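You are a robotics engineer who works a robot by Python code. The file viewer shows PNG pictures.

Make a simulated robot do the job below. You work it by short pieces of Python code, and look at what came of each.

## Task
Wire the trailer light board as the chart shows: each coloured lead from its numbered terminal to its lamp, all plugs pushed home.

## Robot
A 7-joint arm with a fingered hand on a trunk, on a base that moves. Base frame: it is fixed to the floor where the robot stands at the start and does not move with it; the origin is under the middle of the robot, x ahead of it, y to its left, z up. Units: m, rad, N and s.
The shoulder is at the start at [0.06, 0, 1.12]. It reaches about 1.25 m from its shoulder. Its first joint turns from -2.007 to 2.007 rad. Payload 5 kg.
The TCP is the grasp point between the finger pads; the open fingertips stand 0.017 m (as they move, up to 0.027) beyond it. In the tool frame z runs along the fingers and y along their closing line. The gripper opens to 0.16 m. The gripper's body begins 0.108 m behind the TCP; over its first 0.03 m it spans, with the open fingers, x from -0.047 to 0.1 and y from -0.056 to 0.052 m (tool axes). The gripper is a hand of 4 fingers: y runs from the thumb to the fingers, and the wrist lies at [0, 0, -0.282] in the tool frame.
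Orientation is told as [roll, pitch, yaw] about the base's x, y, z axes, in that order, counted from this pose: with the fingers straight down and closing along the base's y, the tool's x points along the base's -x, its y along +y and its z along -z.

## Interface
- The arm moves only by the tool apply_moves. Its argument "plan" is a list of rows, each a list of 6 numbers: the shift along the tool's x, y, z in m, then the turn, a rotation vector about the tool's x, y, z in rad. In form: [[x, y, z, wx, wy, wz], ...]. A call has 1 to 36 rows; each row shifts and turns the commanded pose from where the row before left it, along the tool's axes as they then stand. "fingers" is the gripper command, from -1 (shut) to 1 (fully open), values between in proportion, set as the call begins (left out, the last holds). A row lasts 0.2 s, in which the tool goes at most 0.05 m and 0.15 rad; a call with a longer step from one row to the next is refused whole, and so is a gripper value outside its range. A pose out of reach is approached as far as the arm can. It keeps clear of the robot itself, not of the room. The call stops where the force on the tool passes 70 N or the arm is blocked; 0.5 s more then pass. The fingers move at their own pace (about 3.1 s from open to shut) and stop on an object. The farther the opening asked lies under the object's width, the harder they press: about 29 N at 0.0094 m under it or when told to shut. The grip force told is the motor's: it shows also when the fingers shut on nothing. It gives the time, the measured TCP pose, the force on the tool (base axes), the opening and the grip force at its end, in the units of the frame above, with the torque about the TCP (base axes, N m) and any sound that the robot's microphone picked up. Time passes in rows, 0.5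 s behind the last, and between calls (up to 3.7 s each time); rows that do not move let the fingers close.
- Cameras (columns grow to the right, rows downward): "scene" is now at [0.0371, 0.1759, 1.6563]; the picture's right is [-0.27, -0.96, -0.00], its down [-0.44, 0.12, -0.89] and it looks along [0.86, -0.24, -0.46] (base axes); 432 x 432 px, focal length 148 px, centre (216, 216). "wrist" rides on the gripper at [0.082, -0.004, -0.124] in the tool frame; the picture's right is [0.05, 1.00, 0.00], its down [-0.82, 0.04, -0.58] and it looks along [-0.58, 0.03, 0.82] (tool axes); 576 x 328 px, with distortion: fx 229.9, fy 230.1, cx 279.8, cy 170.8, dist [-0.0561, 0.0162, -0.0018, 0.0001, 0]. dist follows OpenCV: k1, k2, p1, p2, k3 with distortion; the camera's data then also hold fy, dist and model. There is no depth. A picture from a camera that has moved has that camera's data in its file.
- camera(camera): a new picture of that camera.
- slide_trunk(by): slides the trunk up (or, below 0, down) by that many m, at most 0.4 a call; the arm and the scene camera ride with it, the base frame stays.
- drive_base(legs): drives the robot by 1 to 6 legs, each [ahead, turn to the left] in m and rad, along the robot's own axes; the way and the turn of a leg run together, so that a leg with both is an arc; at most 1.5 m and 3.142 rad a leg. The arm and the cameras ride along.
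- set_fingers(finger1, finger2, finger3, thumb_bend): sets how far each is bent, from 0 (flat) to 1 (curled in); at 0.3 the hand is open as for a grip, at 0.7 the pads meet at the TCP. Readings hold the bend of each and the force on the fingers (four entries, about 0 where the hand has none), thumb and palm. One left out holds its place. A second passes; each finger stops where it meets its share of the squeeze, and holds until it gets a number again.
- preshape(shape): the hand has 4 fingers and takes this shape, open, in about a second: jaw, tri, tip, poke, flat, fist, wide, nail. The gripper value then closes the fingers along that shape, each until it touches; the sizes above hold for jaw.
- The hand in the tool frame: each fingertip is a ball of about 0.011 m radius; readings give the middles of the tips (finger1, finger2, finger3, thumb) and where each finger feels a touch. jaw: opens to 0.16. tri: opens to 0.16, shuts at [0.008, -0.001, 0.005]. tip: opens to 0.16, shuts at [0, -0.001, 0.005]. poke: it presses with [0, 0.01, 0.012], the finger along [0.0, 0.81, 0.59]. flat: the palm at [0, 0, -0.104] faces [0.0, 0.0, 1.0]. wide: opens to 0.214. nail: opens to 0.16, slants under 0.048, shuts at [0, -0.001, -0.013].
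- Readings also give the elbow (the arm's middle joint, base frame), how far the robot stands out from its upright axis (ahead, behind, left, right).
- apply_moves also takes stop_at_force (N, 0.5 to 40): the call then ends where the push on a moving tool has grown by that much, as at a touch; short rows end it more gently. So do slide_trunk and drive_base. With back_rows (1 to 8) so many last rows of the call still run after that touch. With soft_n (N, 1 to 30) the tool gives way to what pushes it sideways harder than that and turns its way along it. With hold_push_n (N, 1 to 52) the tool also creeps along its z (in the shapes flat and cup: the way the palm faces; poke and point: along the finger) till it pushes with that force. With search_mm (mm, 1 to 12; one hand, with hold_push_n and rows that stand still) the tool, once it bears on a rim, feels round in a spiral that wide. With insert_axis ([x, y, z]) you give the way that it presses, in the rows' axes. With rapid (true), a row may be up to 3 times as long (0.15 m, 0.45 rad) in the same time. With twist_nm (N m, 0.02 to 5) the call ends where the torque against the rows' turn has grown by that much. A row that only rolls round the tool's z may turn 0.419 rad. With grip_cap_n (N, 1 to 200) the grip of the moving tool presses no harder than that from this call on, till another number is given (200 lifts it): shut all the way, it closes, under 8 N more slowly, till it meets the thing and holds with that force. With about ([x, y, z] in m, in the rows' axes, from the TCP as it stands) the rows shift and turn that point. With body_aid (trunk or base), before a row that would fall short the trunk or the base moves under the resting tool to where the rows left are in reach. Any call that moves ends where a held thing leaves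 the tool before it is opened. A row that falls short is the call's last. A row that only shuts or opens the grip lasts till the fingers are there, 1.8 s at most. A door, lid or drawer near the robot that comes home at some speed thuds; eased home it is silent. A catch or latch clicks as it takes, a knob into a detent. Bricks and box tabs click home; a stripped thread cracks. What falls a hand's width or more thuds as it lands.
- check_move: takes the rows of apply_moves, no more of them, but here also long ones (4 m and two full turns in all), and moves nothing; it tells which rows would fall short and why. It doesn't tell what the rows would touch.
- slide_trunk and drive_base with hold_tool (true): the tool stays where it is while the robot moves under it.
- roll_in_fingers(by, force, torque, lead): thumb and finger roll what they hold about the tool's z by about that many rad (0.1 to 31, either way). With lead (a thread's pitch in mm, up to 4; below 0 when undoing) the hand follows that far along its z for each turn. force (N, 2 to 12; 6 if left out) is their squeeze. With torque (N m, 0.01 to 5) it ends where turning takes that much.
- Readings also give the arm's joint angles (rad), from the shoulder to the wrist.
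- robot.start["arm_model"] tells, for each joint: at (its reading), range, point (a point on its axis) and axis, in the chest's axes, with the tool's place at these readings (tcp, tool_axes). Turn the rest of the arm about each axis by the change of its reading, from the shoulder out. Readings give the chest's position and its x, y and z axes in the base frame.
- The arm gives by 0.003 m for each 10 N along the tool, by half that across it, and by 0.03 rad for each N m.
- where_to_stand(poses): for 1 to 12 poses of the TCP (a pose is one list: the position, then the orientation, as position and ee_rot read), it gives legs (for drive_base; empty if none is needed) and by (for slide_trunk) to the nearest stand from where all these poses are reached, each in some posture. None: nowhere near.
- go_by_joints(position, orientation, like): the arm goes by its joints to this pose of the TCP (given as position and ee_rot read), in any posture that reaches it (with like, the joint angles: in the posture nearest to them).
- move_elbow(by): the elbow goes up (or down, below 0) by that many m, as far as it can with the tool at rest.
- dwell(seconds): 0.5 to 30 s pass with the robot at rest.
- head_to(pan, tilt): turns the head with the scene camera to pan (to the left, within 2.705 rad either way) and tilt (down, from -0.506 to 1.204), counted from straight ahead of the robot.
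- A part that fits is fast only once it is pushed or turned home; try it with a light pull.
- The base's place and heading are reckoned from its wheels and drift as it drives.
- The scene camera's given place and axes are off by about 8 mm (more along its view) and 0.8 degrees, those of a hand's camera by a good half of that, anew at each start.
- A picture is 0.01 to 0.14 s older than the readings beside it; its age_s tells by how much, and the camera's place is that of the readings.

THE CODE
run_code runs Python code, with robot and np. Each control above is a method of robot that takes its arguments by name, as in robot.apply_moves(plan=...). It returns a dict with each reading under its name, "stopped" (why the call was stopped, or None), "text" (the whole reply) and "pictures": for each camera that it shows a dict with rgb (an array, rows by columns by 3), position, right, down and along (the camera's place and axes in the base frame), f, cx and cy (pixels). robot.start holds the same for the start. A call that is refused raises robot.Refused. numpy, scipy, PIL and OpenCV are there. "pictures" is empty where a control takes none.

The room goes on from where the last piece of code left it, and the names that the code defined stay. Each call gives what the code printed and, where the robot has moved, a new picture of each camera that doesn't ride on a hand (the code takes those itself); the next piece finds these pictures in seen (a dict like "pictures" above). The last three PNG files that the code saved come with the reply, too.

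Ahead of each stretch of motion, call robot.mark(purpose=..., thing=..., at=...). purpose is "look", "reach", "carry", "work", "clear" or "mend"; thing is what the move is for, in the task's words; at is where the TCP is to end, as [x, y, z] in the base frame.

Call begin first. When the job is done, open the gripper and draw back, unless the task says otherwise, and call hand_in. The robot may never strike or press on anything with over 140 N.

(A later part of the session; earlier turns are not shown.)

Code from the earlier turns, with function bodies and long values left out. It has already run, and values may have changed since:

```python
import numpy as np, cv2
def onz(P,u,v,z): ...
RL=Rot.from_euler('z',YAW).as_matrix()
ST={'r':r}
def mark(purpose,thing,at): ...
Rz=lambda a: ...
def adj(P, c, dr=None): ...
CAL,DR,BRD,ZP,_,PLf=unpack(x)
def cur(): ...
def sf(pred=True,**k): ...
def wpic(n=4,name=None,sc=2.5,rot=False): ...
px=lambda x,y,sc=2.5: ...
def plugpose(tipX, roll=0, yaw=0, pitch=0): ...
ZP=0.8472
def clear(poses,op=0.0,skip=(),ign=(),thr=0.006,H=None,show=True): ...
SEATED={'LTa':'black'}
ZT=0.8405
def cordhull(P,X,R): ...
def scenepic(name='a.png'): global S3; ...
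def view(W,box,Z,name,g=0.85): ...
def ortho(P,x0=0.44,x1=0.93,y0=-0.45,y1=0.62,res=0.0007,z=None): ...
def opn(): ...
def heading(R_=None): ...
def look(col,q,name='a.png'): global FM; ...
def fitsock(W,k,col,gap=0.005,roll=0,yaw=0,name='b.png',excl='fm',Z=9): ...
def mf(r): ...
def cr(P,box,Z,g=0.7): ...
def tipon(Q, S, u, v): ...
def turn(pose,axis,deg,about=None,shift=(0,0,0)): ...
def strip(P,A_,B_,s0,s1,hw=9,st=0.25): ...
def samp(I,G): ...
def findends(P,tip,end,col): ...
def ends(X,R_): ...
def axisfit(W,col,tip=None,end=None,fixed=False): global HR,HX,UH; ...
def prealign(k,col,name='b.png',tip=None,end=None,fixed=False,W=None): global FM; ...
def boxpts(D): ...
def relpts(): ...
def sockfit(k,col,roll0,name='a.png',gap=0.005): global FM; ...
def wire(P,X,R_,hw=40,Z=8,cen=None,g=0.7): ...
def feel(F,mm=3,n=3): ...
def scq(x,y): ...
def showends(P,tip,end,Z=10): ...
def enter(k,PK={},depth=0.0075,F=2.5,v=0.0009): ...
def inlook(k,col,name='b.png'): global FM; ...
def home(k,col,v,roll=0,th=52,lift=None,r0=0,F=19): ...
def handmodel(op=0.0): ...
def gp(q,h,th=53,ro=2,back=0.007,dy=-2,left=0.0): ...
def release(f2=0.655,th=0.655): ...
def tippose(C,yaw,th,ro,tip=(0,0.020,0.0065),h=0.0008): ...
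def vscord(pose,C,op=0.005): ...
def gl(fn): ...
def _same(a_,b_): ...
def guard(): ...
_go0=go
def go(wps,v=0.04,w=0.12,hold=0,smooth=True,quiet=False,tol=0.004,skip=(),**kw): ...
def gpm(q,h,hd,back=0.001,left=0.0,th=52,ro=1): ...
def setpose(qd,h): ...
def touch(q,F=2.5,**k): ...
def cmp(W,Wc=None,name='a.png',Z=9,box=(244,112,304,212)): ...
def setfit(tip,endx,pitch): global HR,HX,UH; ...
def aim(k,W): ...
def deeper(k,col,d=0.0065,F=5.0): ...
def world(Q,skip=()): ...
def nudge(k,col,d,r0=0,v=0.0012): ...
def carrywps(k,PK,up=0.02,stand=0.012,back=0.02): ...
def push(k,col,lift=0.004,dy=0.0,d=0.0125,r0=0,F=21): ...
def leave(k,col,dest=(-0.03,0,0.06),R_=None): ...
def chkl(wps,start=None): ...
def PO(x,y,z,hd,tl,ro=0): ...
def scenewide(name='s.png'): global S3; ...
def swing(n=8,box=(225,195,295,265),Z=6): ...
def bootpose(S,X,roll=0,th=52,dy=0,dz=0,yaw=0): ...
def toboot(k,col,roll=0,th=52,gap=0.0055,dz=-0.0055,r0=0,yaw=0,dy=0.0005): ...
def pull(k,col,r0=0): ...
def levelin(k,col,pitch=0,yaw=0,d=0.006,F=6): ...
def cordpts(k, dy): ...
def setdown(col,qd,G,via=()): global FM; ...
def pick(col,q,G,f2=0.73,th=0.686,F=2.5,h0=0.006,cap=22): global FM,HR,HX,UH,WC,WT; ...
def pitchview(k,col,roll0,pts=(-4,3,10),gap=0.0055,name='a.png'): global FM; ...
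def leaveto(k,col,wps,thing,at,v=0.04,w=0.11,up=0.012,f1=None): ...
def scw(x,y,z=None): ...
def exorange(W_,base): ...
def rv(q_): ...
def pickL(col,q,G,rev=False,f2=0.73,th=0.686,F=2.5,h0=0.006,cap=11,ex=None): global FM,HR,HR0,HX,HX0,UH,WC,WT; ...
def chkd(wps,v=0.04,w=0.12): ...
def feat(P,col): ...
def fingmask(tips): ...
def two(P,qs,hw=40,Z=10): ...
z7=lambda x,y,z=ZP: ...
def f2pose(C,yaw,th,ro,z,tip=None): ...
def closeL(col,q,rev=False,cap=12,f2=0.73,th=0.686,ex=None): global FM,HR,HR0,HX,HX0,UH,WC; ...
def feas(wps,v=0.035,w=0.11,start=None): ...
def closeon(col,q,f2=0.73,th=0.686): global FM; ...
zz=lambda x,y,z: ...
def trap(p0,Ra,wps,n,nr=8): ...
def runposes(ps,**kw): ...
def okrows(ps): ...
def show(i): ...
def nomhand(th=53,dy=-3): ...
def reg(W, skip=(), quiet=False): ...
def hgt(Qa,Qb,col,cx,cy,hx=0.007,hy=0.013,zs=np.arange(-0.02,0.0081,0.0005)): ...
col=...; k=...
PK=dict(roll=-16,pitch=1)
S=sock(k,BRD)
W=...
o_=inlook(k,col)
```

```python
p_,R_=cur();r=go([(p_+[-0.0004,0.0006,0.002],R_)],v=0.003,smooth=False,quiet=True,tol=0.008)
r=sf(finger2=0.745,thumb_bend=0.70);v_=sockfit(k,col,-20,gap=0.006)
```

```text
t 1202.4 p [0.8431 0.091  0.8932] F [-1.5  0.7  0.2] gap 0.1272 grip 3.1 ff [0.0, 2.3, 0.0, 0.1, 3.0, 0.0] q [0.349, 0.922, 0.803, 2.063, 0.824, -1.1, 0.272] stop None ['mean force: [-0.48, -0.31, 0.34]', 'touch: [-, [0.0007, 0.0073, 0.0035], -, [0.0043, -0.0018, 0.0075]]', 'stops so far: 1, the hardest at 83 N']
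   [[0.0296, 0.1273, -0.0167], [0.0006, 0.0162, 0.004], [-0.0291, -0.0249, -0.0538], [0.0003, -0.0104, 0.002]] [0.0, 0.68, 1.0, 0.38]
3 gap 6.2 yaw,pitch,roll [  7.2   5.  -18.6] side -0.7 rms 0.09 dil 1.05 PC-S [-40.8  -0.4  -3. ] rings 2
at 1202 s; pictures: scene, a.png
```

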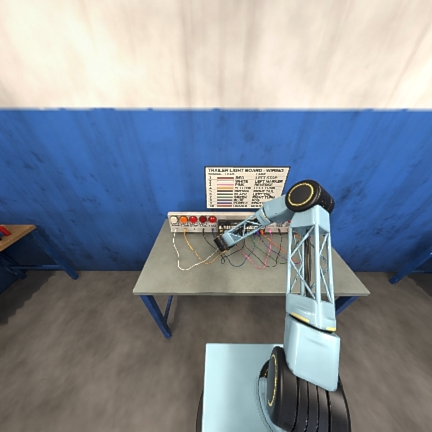

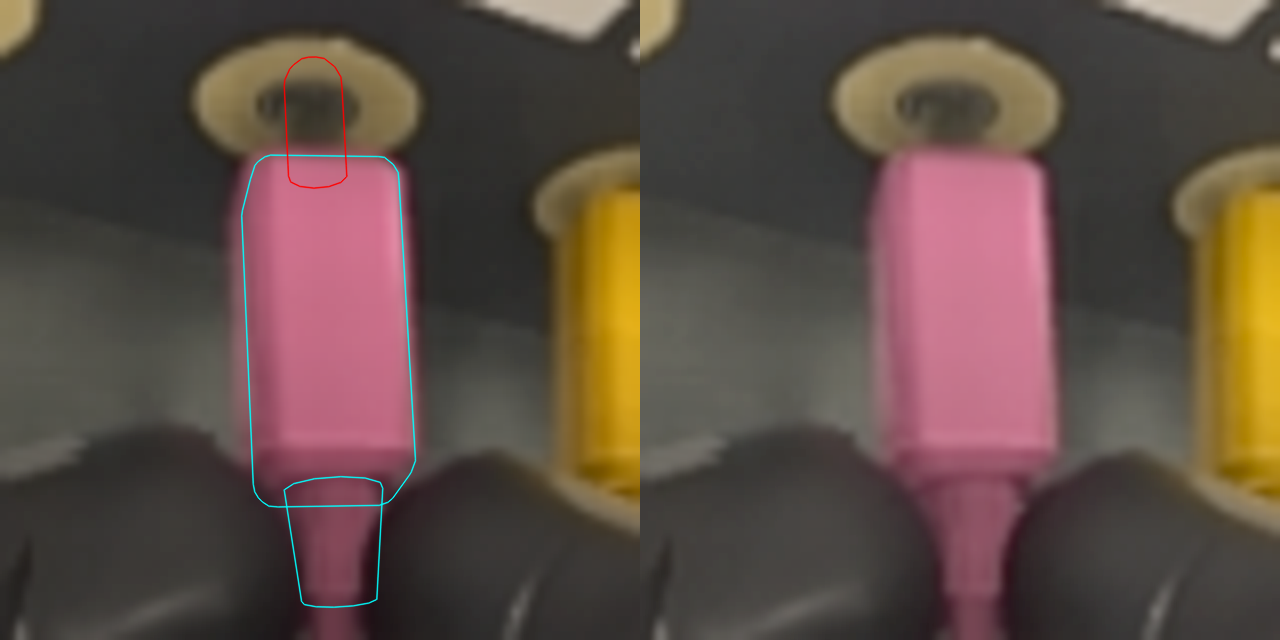

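```python
r=sf(finger2=0.745,thumb_bend=0.70);v_=sockfit(k,col,-20,gap=0.006)
```

```text
t 1203.6 p [0.8432 0.0914 0.8936] F [-0.6 -2.   1.5] gap 0.1403 grip 2.2 ff [0.0, 3.3, 0.0, 0.1, 0.5, 0.1] q [0.349, 0.922, 0.803, 2.063, 0.826, -1.1, 0.274] stop None ['mean force: [0.38, -1.38, 0.66]', 'touch: [-, [0.0061, -0.0007, 0.0105], -, [0.0017, -0.0122, 0.0018]]', 'stops so far: 1, the hardest at 83 N']
   [[0.0296, 0.1273, -0.0167], [0.0003, 0.0033, 0.0023], [-0.0304, -0.0257, -0.0526], [-0.0002, -0.0243, 0.0021]] [0.0, 0.73, 1.0, 0.63]
3 gap 6.2 yaw,pitch,roll [-10.1   7.7 -24.2] side -0.0 rms 0.08 dil 0.58 PC-S [-40.7  -1.5  -2.3] rings 2
at 1204 s; pictures: scene, a.png
```

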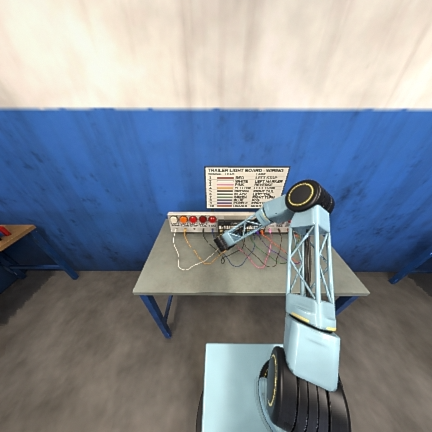

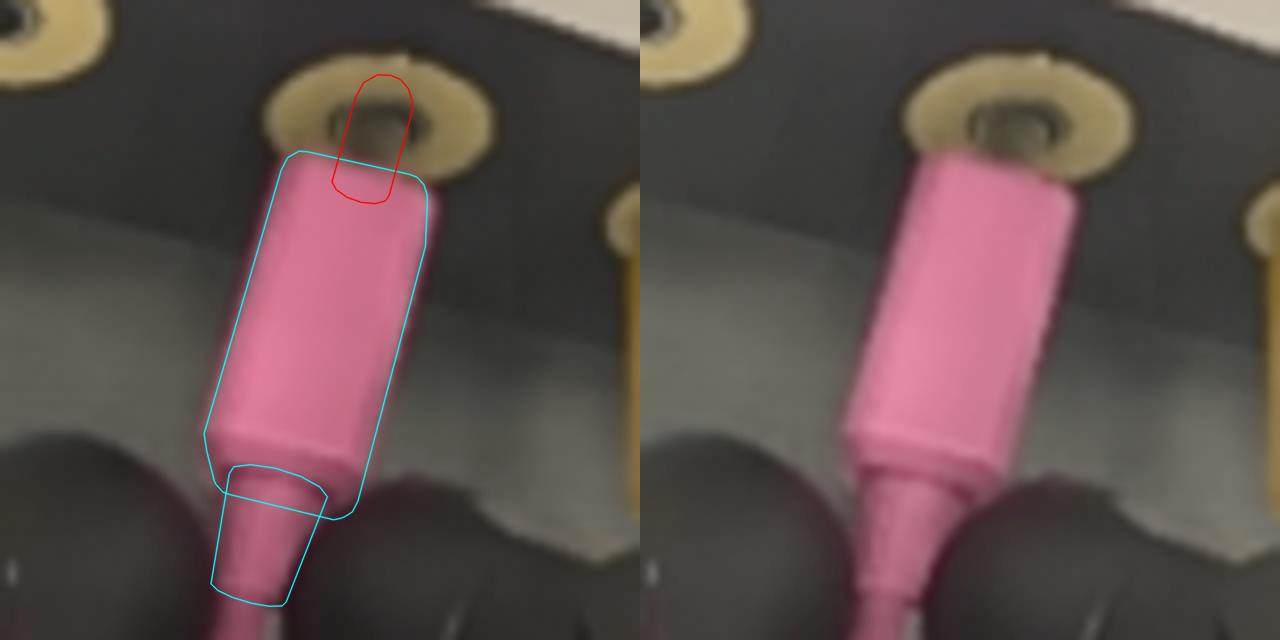

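```python
p_,R_=cur();mid_=p_+R_@np.array([0.0015,-0.0095,0.0032]);print(((mid_-S)*1000).round(1))
print(handmodel(0)['f2'][0],handmodel(-0.012)['f2'][:8])
sh=S+[-0.034,0,-0.002]-mid_;print(sh*1000)
clear([(p_+sh,R_)],-0.012,skip=(k,),thr=0.01);clear([bootpose(S,-0.034,-24,52,dy=0,dz=-0.002)],-0.004,skip=(k,),thr=0.01)
W=wpic(4);view(W,(180,90,400,250),6,'a.png')
```

```text
[-40.7   6.7  -5.9]
[0.     0.0135 0.0058 0.011 ] [[ 0.      0.0015  0.0058  0.011 ]
 [ 0.      0.0063  0.0024  0.0111]
 [ 0.      0.0111 -0.0009  0.0112]
 [ 0.      0.0158 -0.0043  0.0113]
 [ 0.      0.0206 -0.0076  0.0114]
 [ 0.      0.0254 -0.011   0.0115]
 [ 0.      0.0254 -0.011   0.0115]
 [ 0.      0.0281 -0.0159  0.0117]]
[ 6.6734 -6.7344  3.939 ]
clearance mm {'f2/plugs': (1.8, 0)}
clearance mm {'f2/plugs': (2.8, 0)}
at 1204 s; pictures: a.png
```

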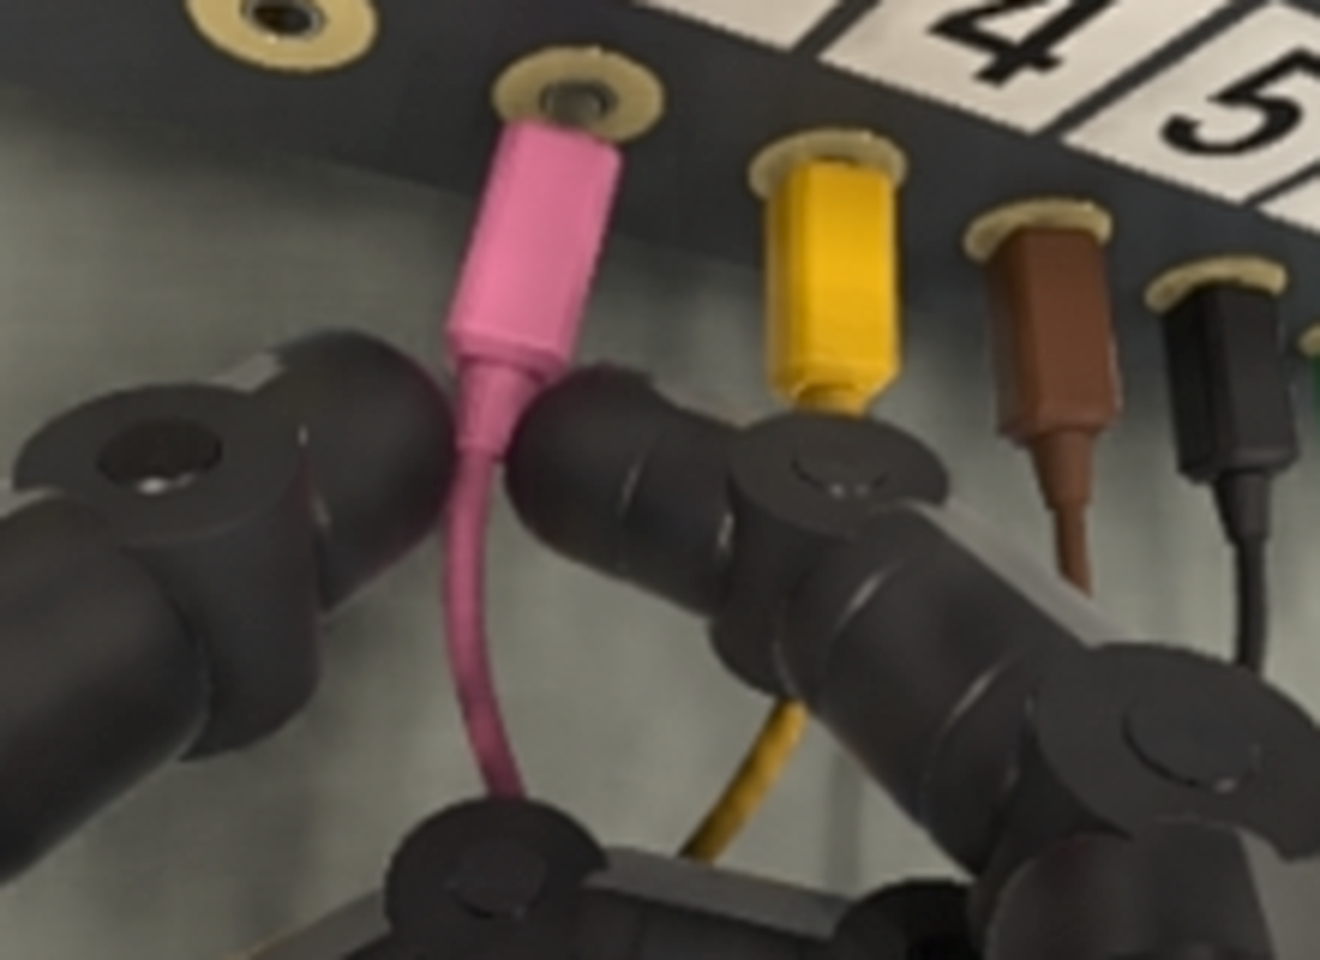

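```python
p_,R_=cur();r=go([(p_+[0.0003,-0.0055,0.0033],R_)],v=0.0016,smooth=False,quiet=True,tol=0.008,skip=(k,))
print((np.array(r['force'])@RL).round(1),r['finger forces'],r['fingertips'],[l for l in r['text'].split('\n') if l.startswith(('touch','heard'))])
v_=sockfit(k,col,-24,gap=0.006)
```

```text
[ 0.3 -0.8  1.1] [0.0, 1.8, 0.0, 0.1, 0.1, 0.1] [[0.0296, 0.1273, -0.0167], [0.0, 0.002, 0.0004], [-0.0304, -0.0257, -0.0526], [-0.0001, -0.0299, 0.0022]] ['touch: [-, [0.0066, -0.0024, 0.0126], -, -]']
3 gap 6.5 yaw,pitch,roll [-12.3   7.7 -23.6] side 0.2 rms 0.09 dil 0.5 PC-S [-40.8  -1.4  -2.4] rings 2
at 1204 s; pictures: scene, a.png
```

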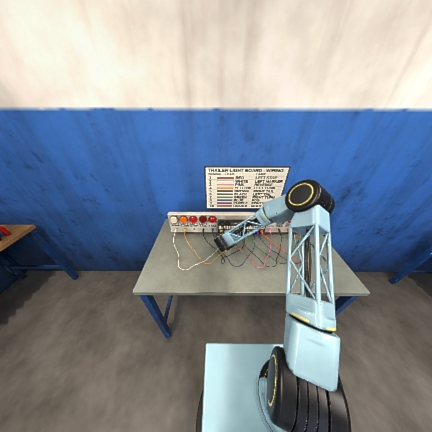

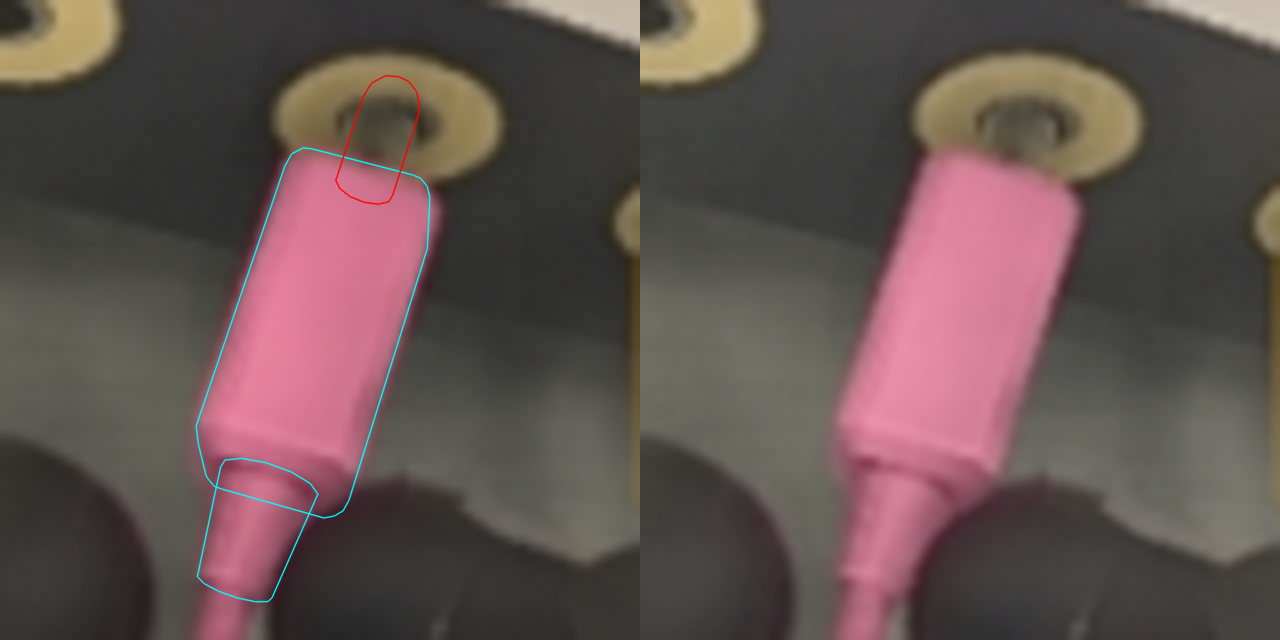

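```python
print(r['stopped'])
p_,R_=cur();mid_=p_+R_@np.array([0.0015,-0.0108,0.0022]);sh=S+[-0.0412,0,-0.003]-mid_;print(sh*1000)
r=go([(p_+sh,R_)],v=0.003,smooth=False,quiet=True,tol=0.012,skip=(k,));print(r['stopped'],r['finger forces'],r['fingertips'],r['bend'])
v_=sockfit(k,col,-24,gap=0.006,name='b.png')
if not r['stopped']:
    r=sf(thumb_bend=0.70);v_=sockfit(k,col,-24,gap=0.006)
```

```text
stopped in row 2: the held thing left the tool; the commanded pose is now the measured one
[ 0.3681 -8.3012  2.9946]
None [0.1, 0.2, 0.1, 0.1, 0.0, 0.1] [[0.0296, 0.1273, -0.0167], [-0.0007, -0.0053, -0.0007], [-0.0296, -0.0246, -0.0526], [0.0005, -0.035, 0.0]] [0.0, 0.76, 1.0, 0.55]
3 gap 6.7 yaw,pitch,roll [-11.6  12.  -21.3] side 0.1 rms 0.09 dil 0.51 PC-S [-40.2  -8.8   0.5] rings 2
t 1206.9 p [0.8396 0.0866 0.8966] F [-7.2  2.5 -0.2] gap 0.1421 grip 7.7 ff [0.1, 4.6, 0.0, 0.0, 10.6, 0.0] q [0.363, 0.909, 0.803, 2.073, 0.822, -1.084, 0.271] stop None ['mean force: [-2.1, -2.54, -0.24]', 'touch: [-, [0.005, -0.0056, 0.0095], -, [0.004, -0.0163, 0.0149]]', 'stops so far: 1, the hardest at 83 N']
   [[0.0296, 0.1273, -0.0167], [0.0, 0.0001, 0.0015], [-0.0296, -0.0246, -0.0526], [-0.0003, -0.0243, 0.0098]] [0.0, 0.74, 1.0, 0.69]
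3 gap 7.0 yaw,pitch,roll [ -4.9   6.1 -23.8] side 0.1 rms 0.08 dil 0.83 PC-S [-43.   -7.   -0.2] rings 2
at 1207 s; pictures: scene, b.png, a.png
```

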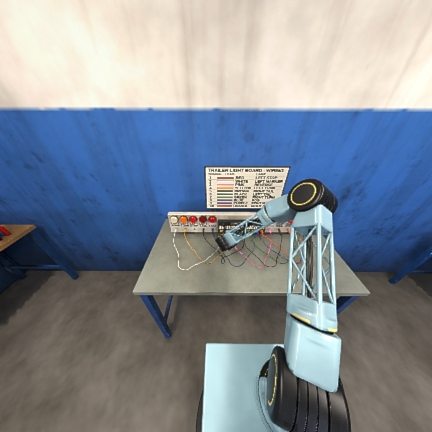

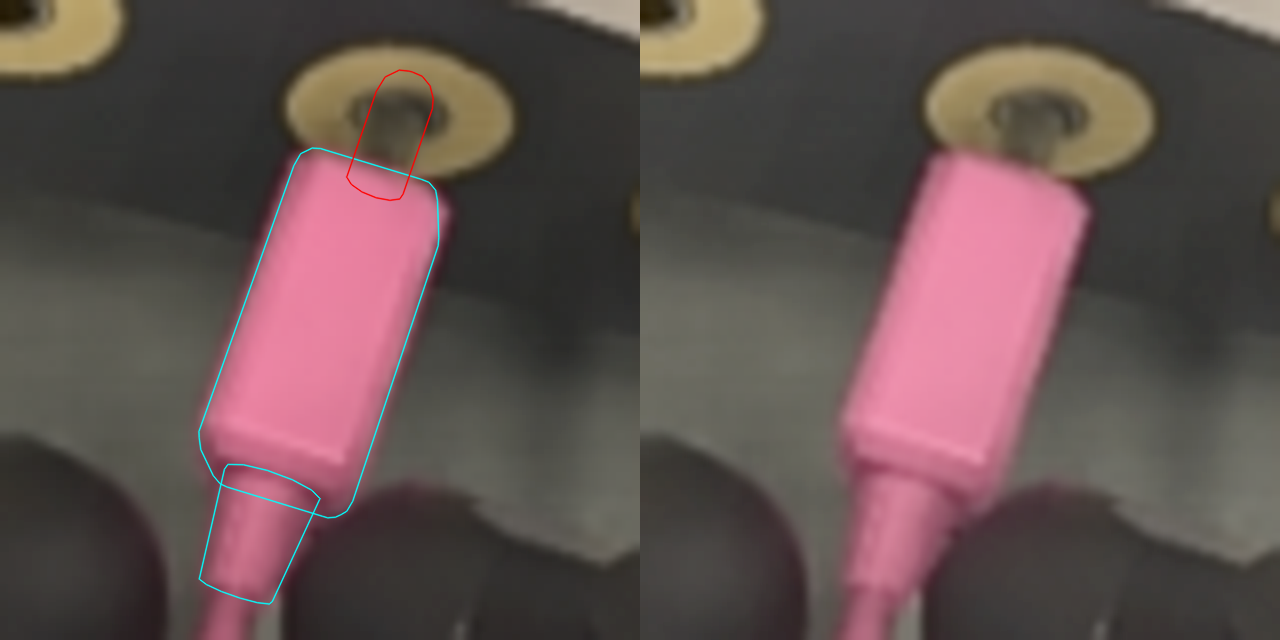

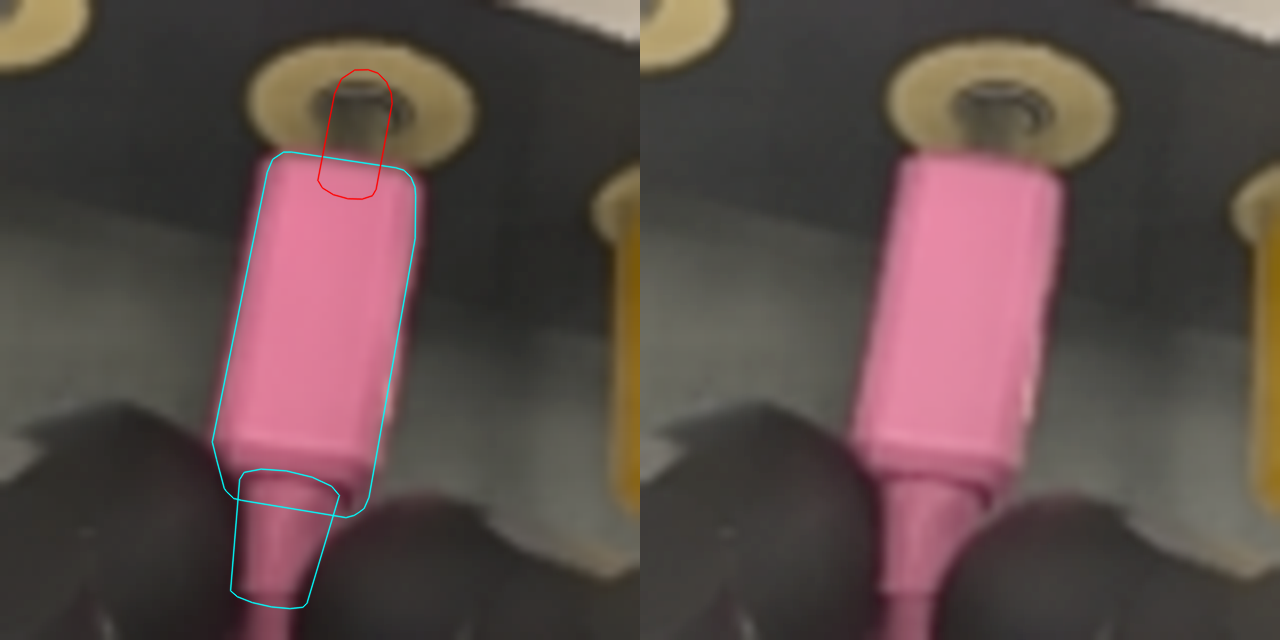

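```python
p0,R_=cur();sh=np.array([0,-0.0036,0.0018])
r=go([(p0+sh,R_),(p0+sh+[0.004,0,0],R_),(p0+sh+[0.0135,0,0],R_)],v=0.0013,smooth=False,stop_at_force=17,quiet=True)
snap='snap' in r['text'];print('SNAP' if snap else 'no snap',(np.array(r['force'])@RL).round(1),r['finger forces'],r['stopped'],r['fingertips'],[l for l in r['text'].split('\n') if l.startswith(('touch','heard'))])
v_=sockfit(k,col,-24,gap=0.0 if snap else 0.005)
```

```text
SNAP [-22.5   2.3  -0.4] [0.0, 8.2, 0.0, 0.0, 17.8, 0.1] None [[0.0296, 0.1273, -0.0167], [0.0004, 0.0016, 0.0013], [-0.0302, -0.026, -0.0533], [-0.0003, -0.0243, 0.0098]] ['touch: [-, [0.0022, -0.0038, 0.0087], -, [0.0032, -0.0159, 0.0117]]', 'heard: snap']
3 gap 0.7 yaw,pitch,roll [  0.    3.8 -31.3] side 0.0 rms 0.09 dil 0.63 PC-S [-35.5 -10.8   0.4] rings 2
at 1210 s; pictures: scene, a.png
```

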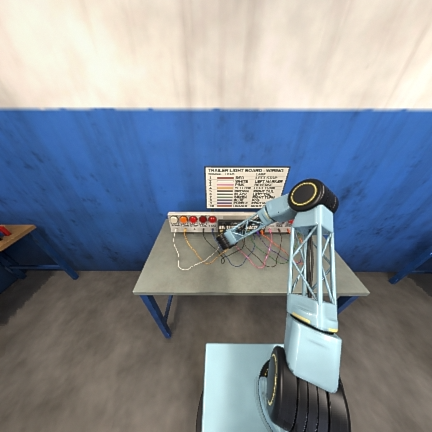

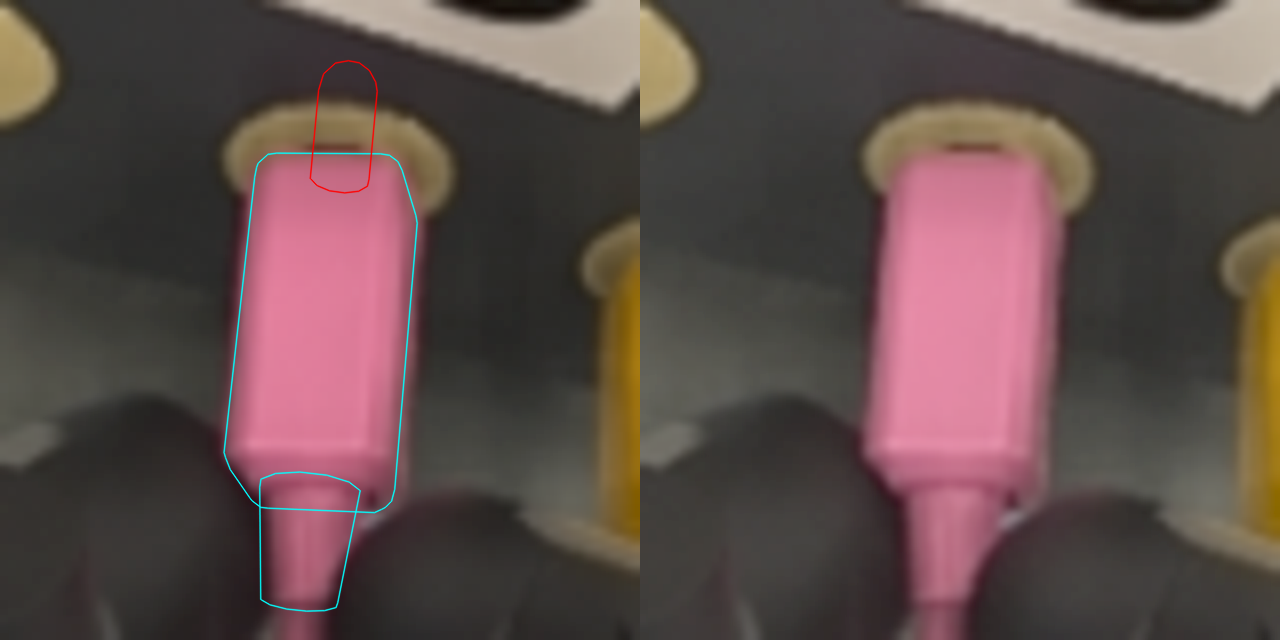

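```python
r,v_=pull(k,col,-30);SEATED[k]=col
scenepic('s.png');W=wpic(4);view(W,(0,0,576,328),2.5,'b.png')
```

```text
pull [-0.6  3.1 -0.8] [0.0, 2.4, 0.0, 0.1, 7.5, 0.0] []
3 gap 0.8 yaw,pitch,roll [  0.7  -2.2 -33.2] side -0.4 rms 0.1 dil 0.58 PC-S [-38.3 -12.1   2.3] rings 2
at 1211 s; pictures: scene, a.png, s.png, b.png
```

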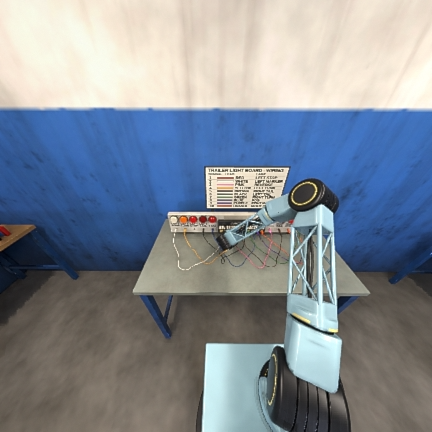

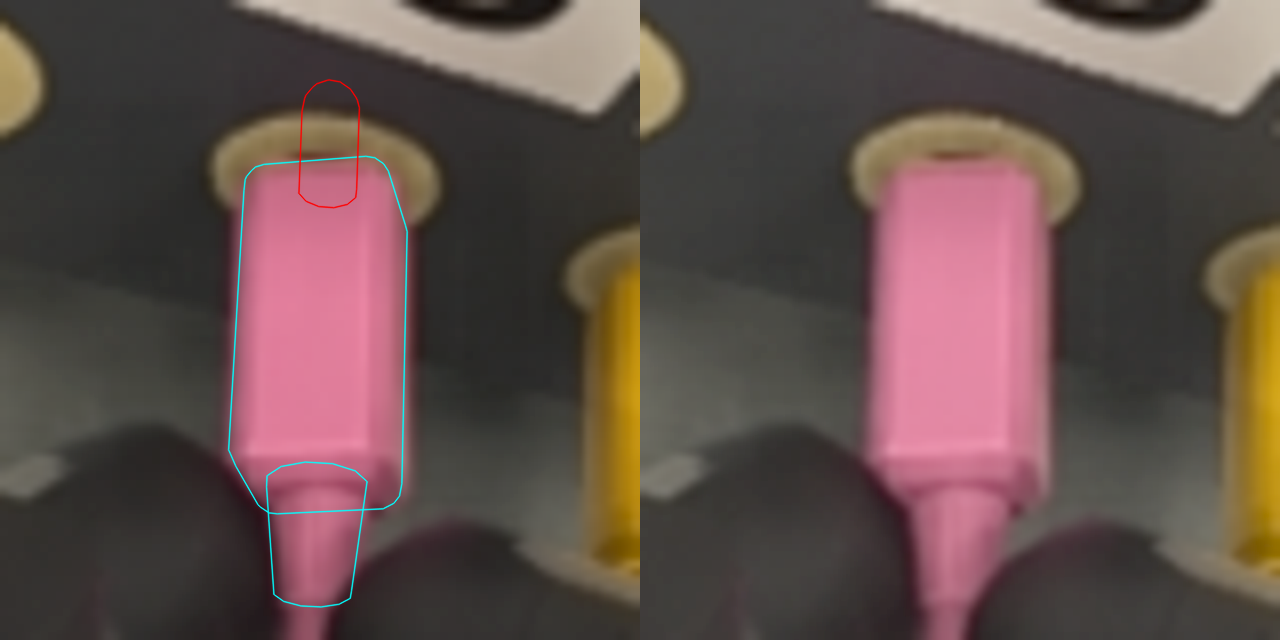

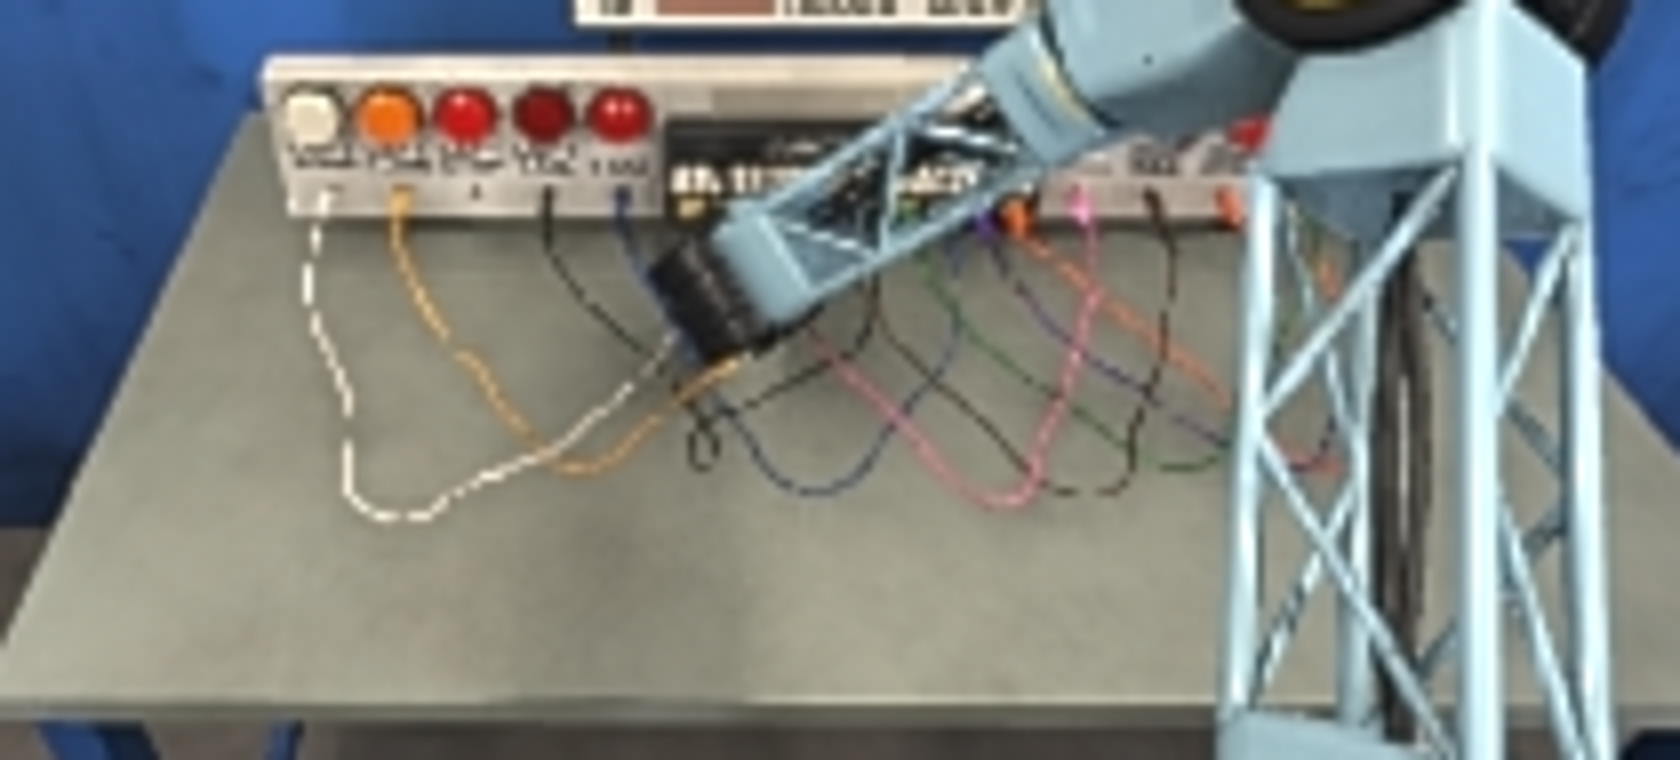

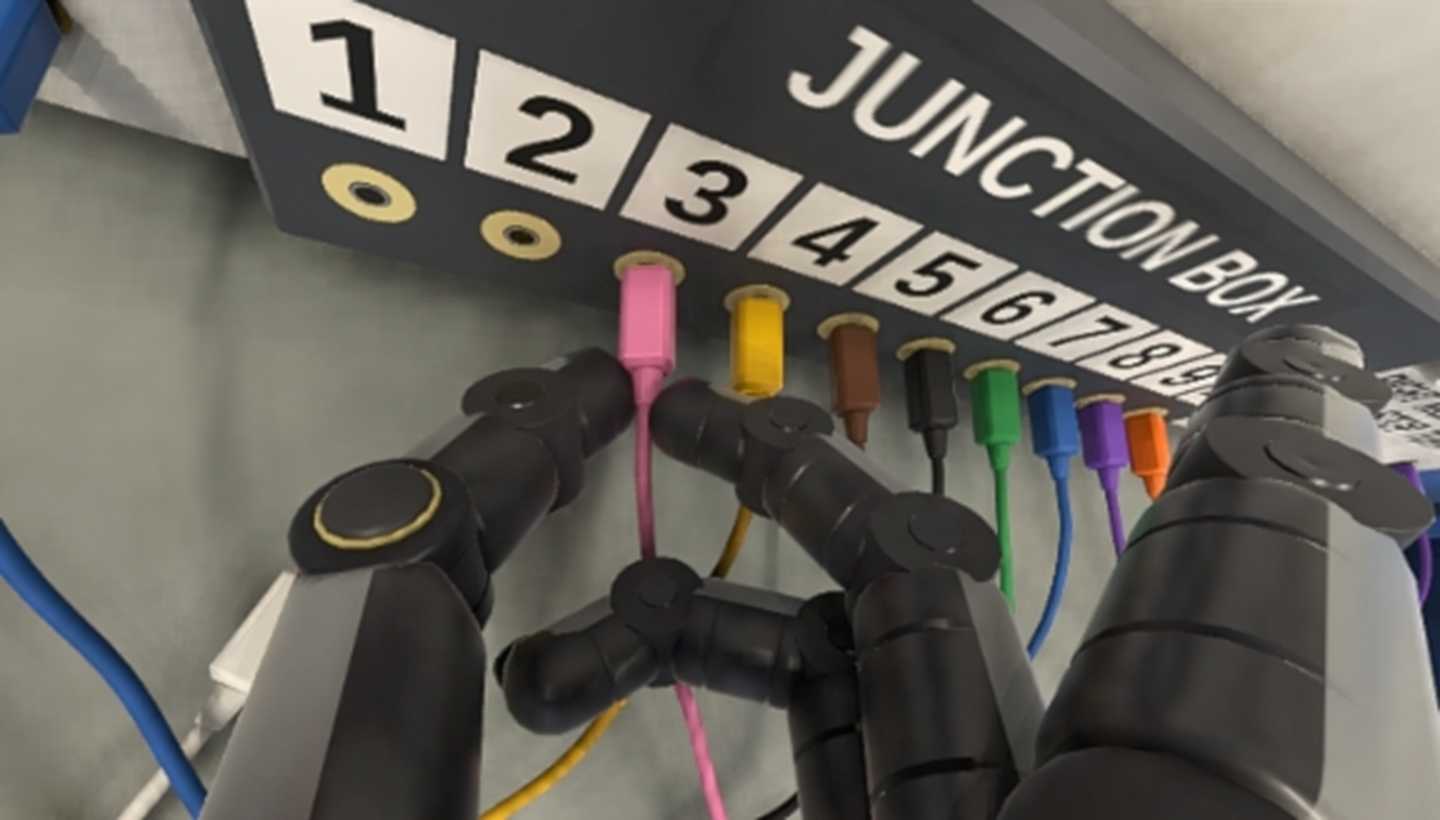

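```python
p_,R_=cur();r=_go0([(p_+[-0.003,0.001,0],R_)],v=0.003,smooth=False,quiet=True);print('pull',(np.array(r['force'])@RL).round(1),r['finger forces'],r['stopped'])
v_=sockfit(k,col,-30,gap=0.0,name='b.png')
P=adj(W,CAL);a,b=onz(P,*px(228,683,2.5),ZP),onz(P,*px(130,810,2.5),ZT+0.003);hd=np.arctan2(*(a-b)[1::-1]);qWH=np.r_[a[:2]+0.013*np.array([np.cos(hd),np.sin(hd)]),hd];print(qWH,np.degrees(hd))
G=dict(th=53,ro=2.5,dy=-2,back=0.007);hov=gp(qWH,0.055,**G);pa,Ra_=cur()
mark('clear','pink lead plug in terminal 3',pa+[-0.02,0.01,0.035]);r=release(0.70,0.625);print(r['fingertips'],r['finger forces'])
go([(pa+[-0.005,0.005,0.012],Ra_),(pa+[-0.02,0.012,0.034],Ra_)],v=0.02,tol=0.01,skip=('3',),quiet=True,grip_cap_n=22,smooth=False)
mark('reach','free plug of the white lead',gp(qWH,0,**G)[0])
r=sf(finger2=0.652,thumb_bend=0.66)
r=go([hov],v=0.02,w=0.1);print(r['fingertips'])
k,col='2','white';W,q=look(col,qWH)
```

```text
pull [1.4 0.6 0.4] [0.0, 0.8, 0.0, 0.1, 4.1, 0.0] None
3 gap 0.6 yaw,pitch,roll [  1.4   1.2 -33.5] side -0.2 rms 0.1 dil 0.67 PC-S [-40.7 -11.5   1.6] rings 2
[ 0.7886  0.1693 -0.4599] -26.348713965573932
[[0.0296, 0.1273, -0.0167], [0.0, 0.0094, 0.0072], [-0.0301, -0.0241, -0.0527], [0.0002, -0.0338, 0.0103]] [0.0, 0.1, 0.1, 0.0, 0.1, 0.1]
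t 1215.6 p [0.8225 0.0931 0.9313] F [ 0.9 -0.4 -1.2] gap 0.1376 grip 0.1 ff [0.1, 0.0, 0.1, 0.0, 0.0, 0.0] q [0.374, 0.834, 0.841, 2.119, 0.885, -1.084, 0.264] stop None ['mean force: [0.17, 0.07, 0.06]', 'stops so far: 1, the hardest at 83 N']
   [[0.0296, 0.1273, -0.0167], [0.0, 0.0198, 0.0064], [-0.0301, -0.0241, -0.0527], [0.0004, -0.0212, 0.0047]] [0.0, 0.65, 1.0, 0.66]
t 1217.9 p [0.7771 0.1724 0.9119] F [-0.7 -0.2  0.2] gap 0.1374 grip 0.1 ff [0.1, 0.0, 0.0, 0.1, 0.1, 0.0] q [0.253, 0.97, 0.977, 2.065, 1.089, -1.374, 0.845] stop None ["joints allow a turn about the tool's z of: [2.618, -4.014]", 'stops so far: 1, the hardest at 83 N']
  est [0.7773 0.1728 0.9121] err [-0.0003 -0.0002 -0.0003] 0.0029
[[0.0296, 0.1273, -0.0167], [0.0, 0.0214, 0.0061], [-0.0301, -0.0241, -0.0527], [-0.0003, -0.0205, 0.0039]]
white [0.7922 0.1672] -22.6 rms 0.25 dil -0.58
pinch: ahead, left, above table mm [-11.6   1.6  68.4] hand yaw -5.6
at 1218 s; pictures: scene, b.png, a.png
```

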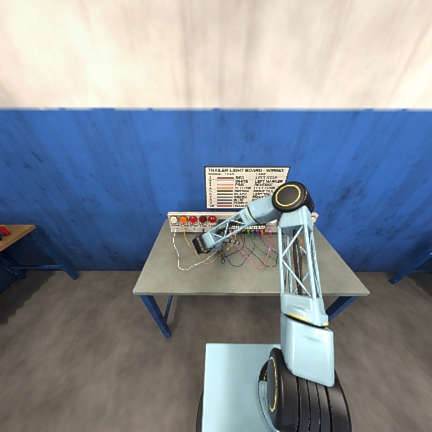

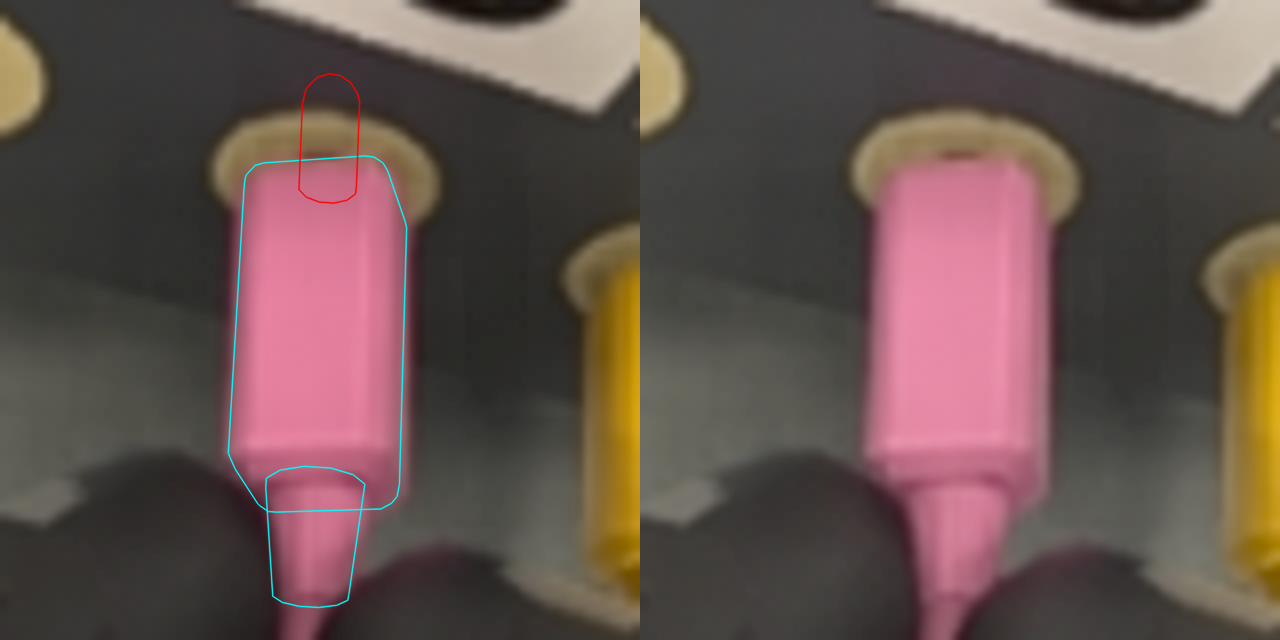

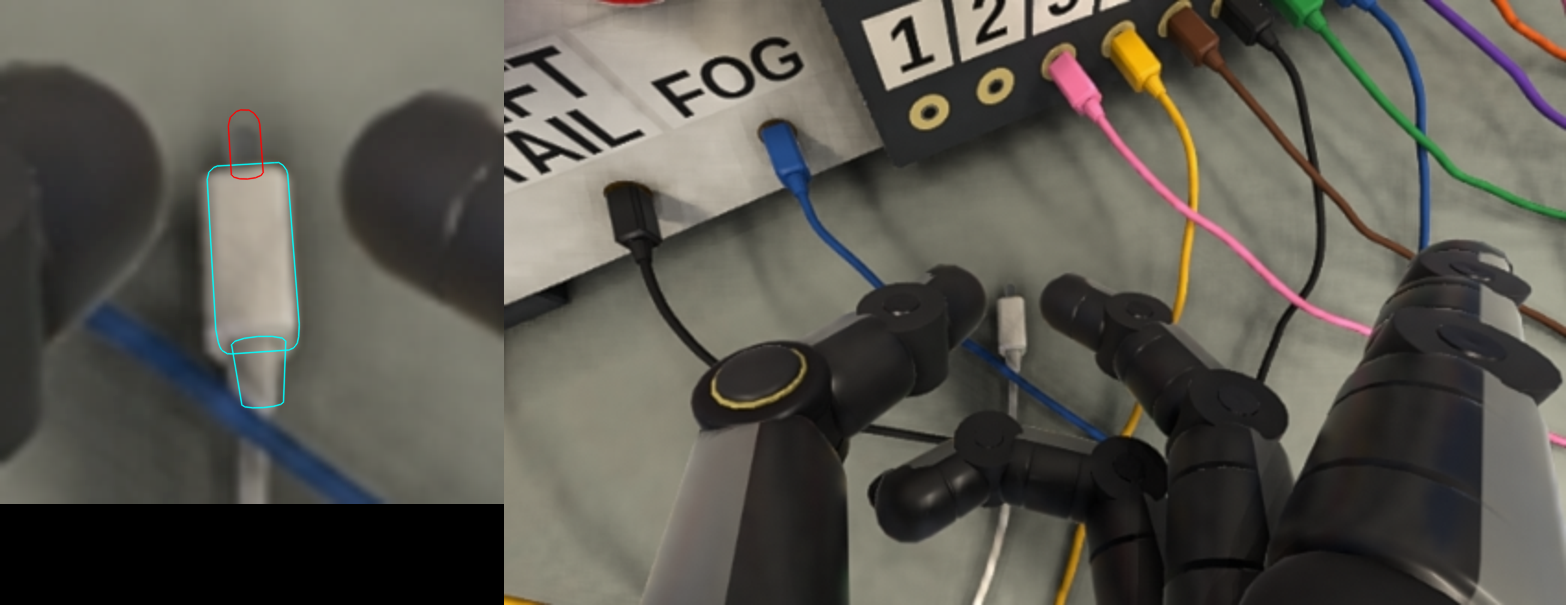

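```python
P=adj(W,CAL);view(W,(180,100,360,240),7,'a.png')
sc=1062/576;pts=[(805,200),(828,238),(878,286),(967,343),(1013,374),(1060,405),(1100,437)]
for (x_,y_),z_ in zip(pts,(0.893,0.885,0.870,0.854,0.849,0.846,0.844)):
  o_=[]
  for dz_ in(0,-0.008):
    X=onz(P,*px(x_-504,y_,sc),max(z_+dz_,0.843));o_.append(((Rz(q[2]).T@(X-[q[0],q[1],ZT]))*1000).round(1))
  print(o_)
G=dict(th=53,ro=2.5,dy=-2,back=0.007);P_=gp(q,0,**G);A=handmodel(0.003)['th'];print(np.c_[((A[:,:3]@P_[1].T+P_[0]-[q[0],q[1],ZT])@Rz(q[2])*1000).round(1),A[:,3]*1000][[0,2,4,6,8,10,-2,-1]])
```

```text
[array([48.1, 87.2, 52.5]), array([53.8, 91.6, 44.5])]
[array([33.2, 79.2, 44.5]), array([37.8, 83.1, 36.5])]
[array([15. , 61. , 29.5]), array([18.5, 63.7, 21.5])]
[array([-10.6,  22.6,  13.5]), array([-8.5, 23.5,  5.5])]
[array([-26.1,   1.7,   8.5]), array([-25.1,   1.7,   2.5])]
[array([-42. , -19.6,   5.5]), array([-41.7, -19.9,   2.5])]
[array([-58.1, -37.2,   3.5]), array([-58.1, -37.4,   2.5])]
[[ -7.1  19.   14.9  13. ]
 [-14.2  23.9  20.6  13.4]
 [-21.2  28.9  26.2  13.8]
 [-24.7  31.4  29.   14. ]
 [-31.   37.9  34.2  14.5]
 [-37.4  44.4  39.5  15. ]
 [ -0.1  22.4   0.2   0. ]
 [  9.2  21.5  12.5   0. ]]
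at 1218 s; pictures: a.png
```

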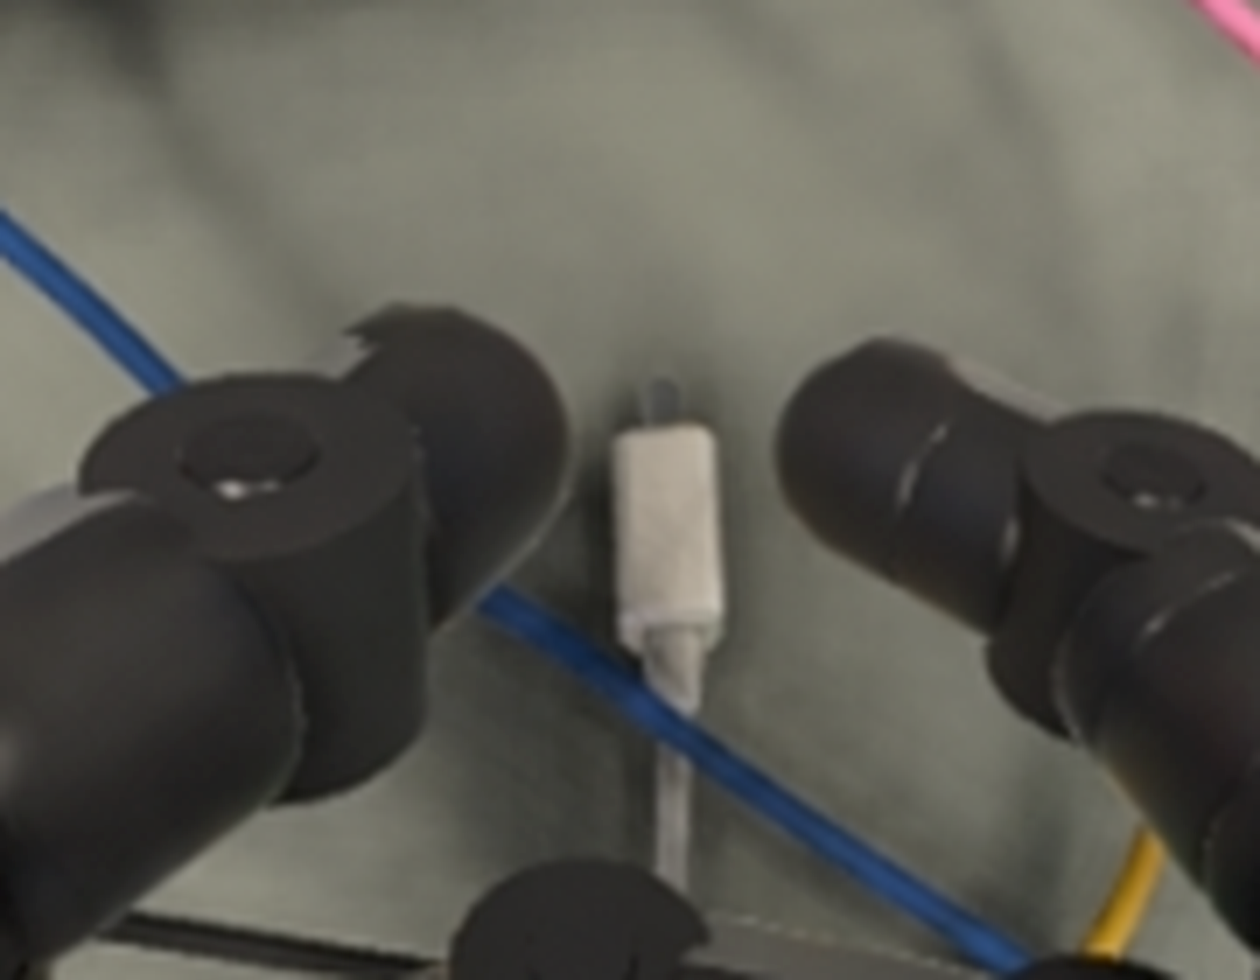

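```python
q[2]=np.radians(-23.5)
G=dict(th=53,ro=2.5,dy=-2,back=0.0048)
r=go([gp(q,0.022,**dict(G,back=0.0))],v=0.02,w=0.09,quiet=True,smooth=False)
q,r=pick(col,q,G,h0=0.005)
```

```text
white [0.7911 0.1688] -28.1 rms 0.18 dil -0.2
pinch: ahead, left, above table mm [-3.4 -1.1 17.8] hand yaw 2.5
touch 14.9 [0.0, 0.0, 0.0, 0.0, 0.0, 0.0] [ 0.7 -0.7  2.5]
touch2 13.5 [0.0, 0.0, 0.0, 0.0, 0.0, 0.1] [-0.6 -0.6  4. ]
t 1224.2 p [0.7814 0.1707 0.8571] F [ 0.4 -0.6  3.1] gap 0.134 grip 8.8 ff [0.0, 8.6, 0.0, 0.0, 8.6, 0.0] q [0.213, 1.061, 0.92, 2.026, 1.04, -1.398, 0.899] stop None ['mean force: [0.58, 0.55, 3.24]', 'touch: [-, [-0.0009, 0.0063, 0.0056], -, [-0.0017, -0.0071, 0.0071]]', 'stops so far: 1, the hardest at 83 N']
   [[0.0296, 0.1273, -0.0167], [0.0003, 0.0138, 0.0055], [-0.0298, -0.026, -0.0538], [0.0003, -0.0162, 0.0045]] [0.0, 0.69, 1.0, 0.68]
pinch: ahead, left, above table mm [-5.8  0.8 13.6] hand yaw 0.2
white [0.7906 0.1679] -30.3 rms 0.23 dil 0.0
ends [275.  129.3] [272.7 196. ] len 66.72 slide,side [-2.3 -0. ] yaw,pitch [0.3 3.5]
at 1224 s; pictures: scene, a.png
```

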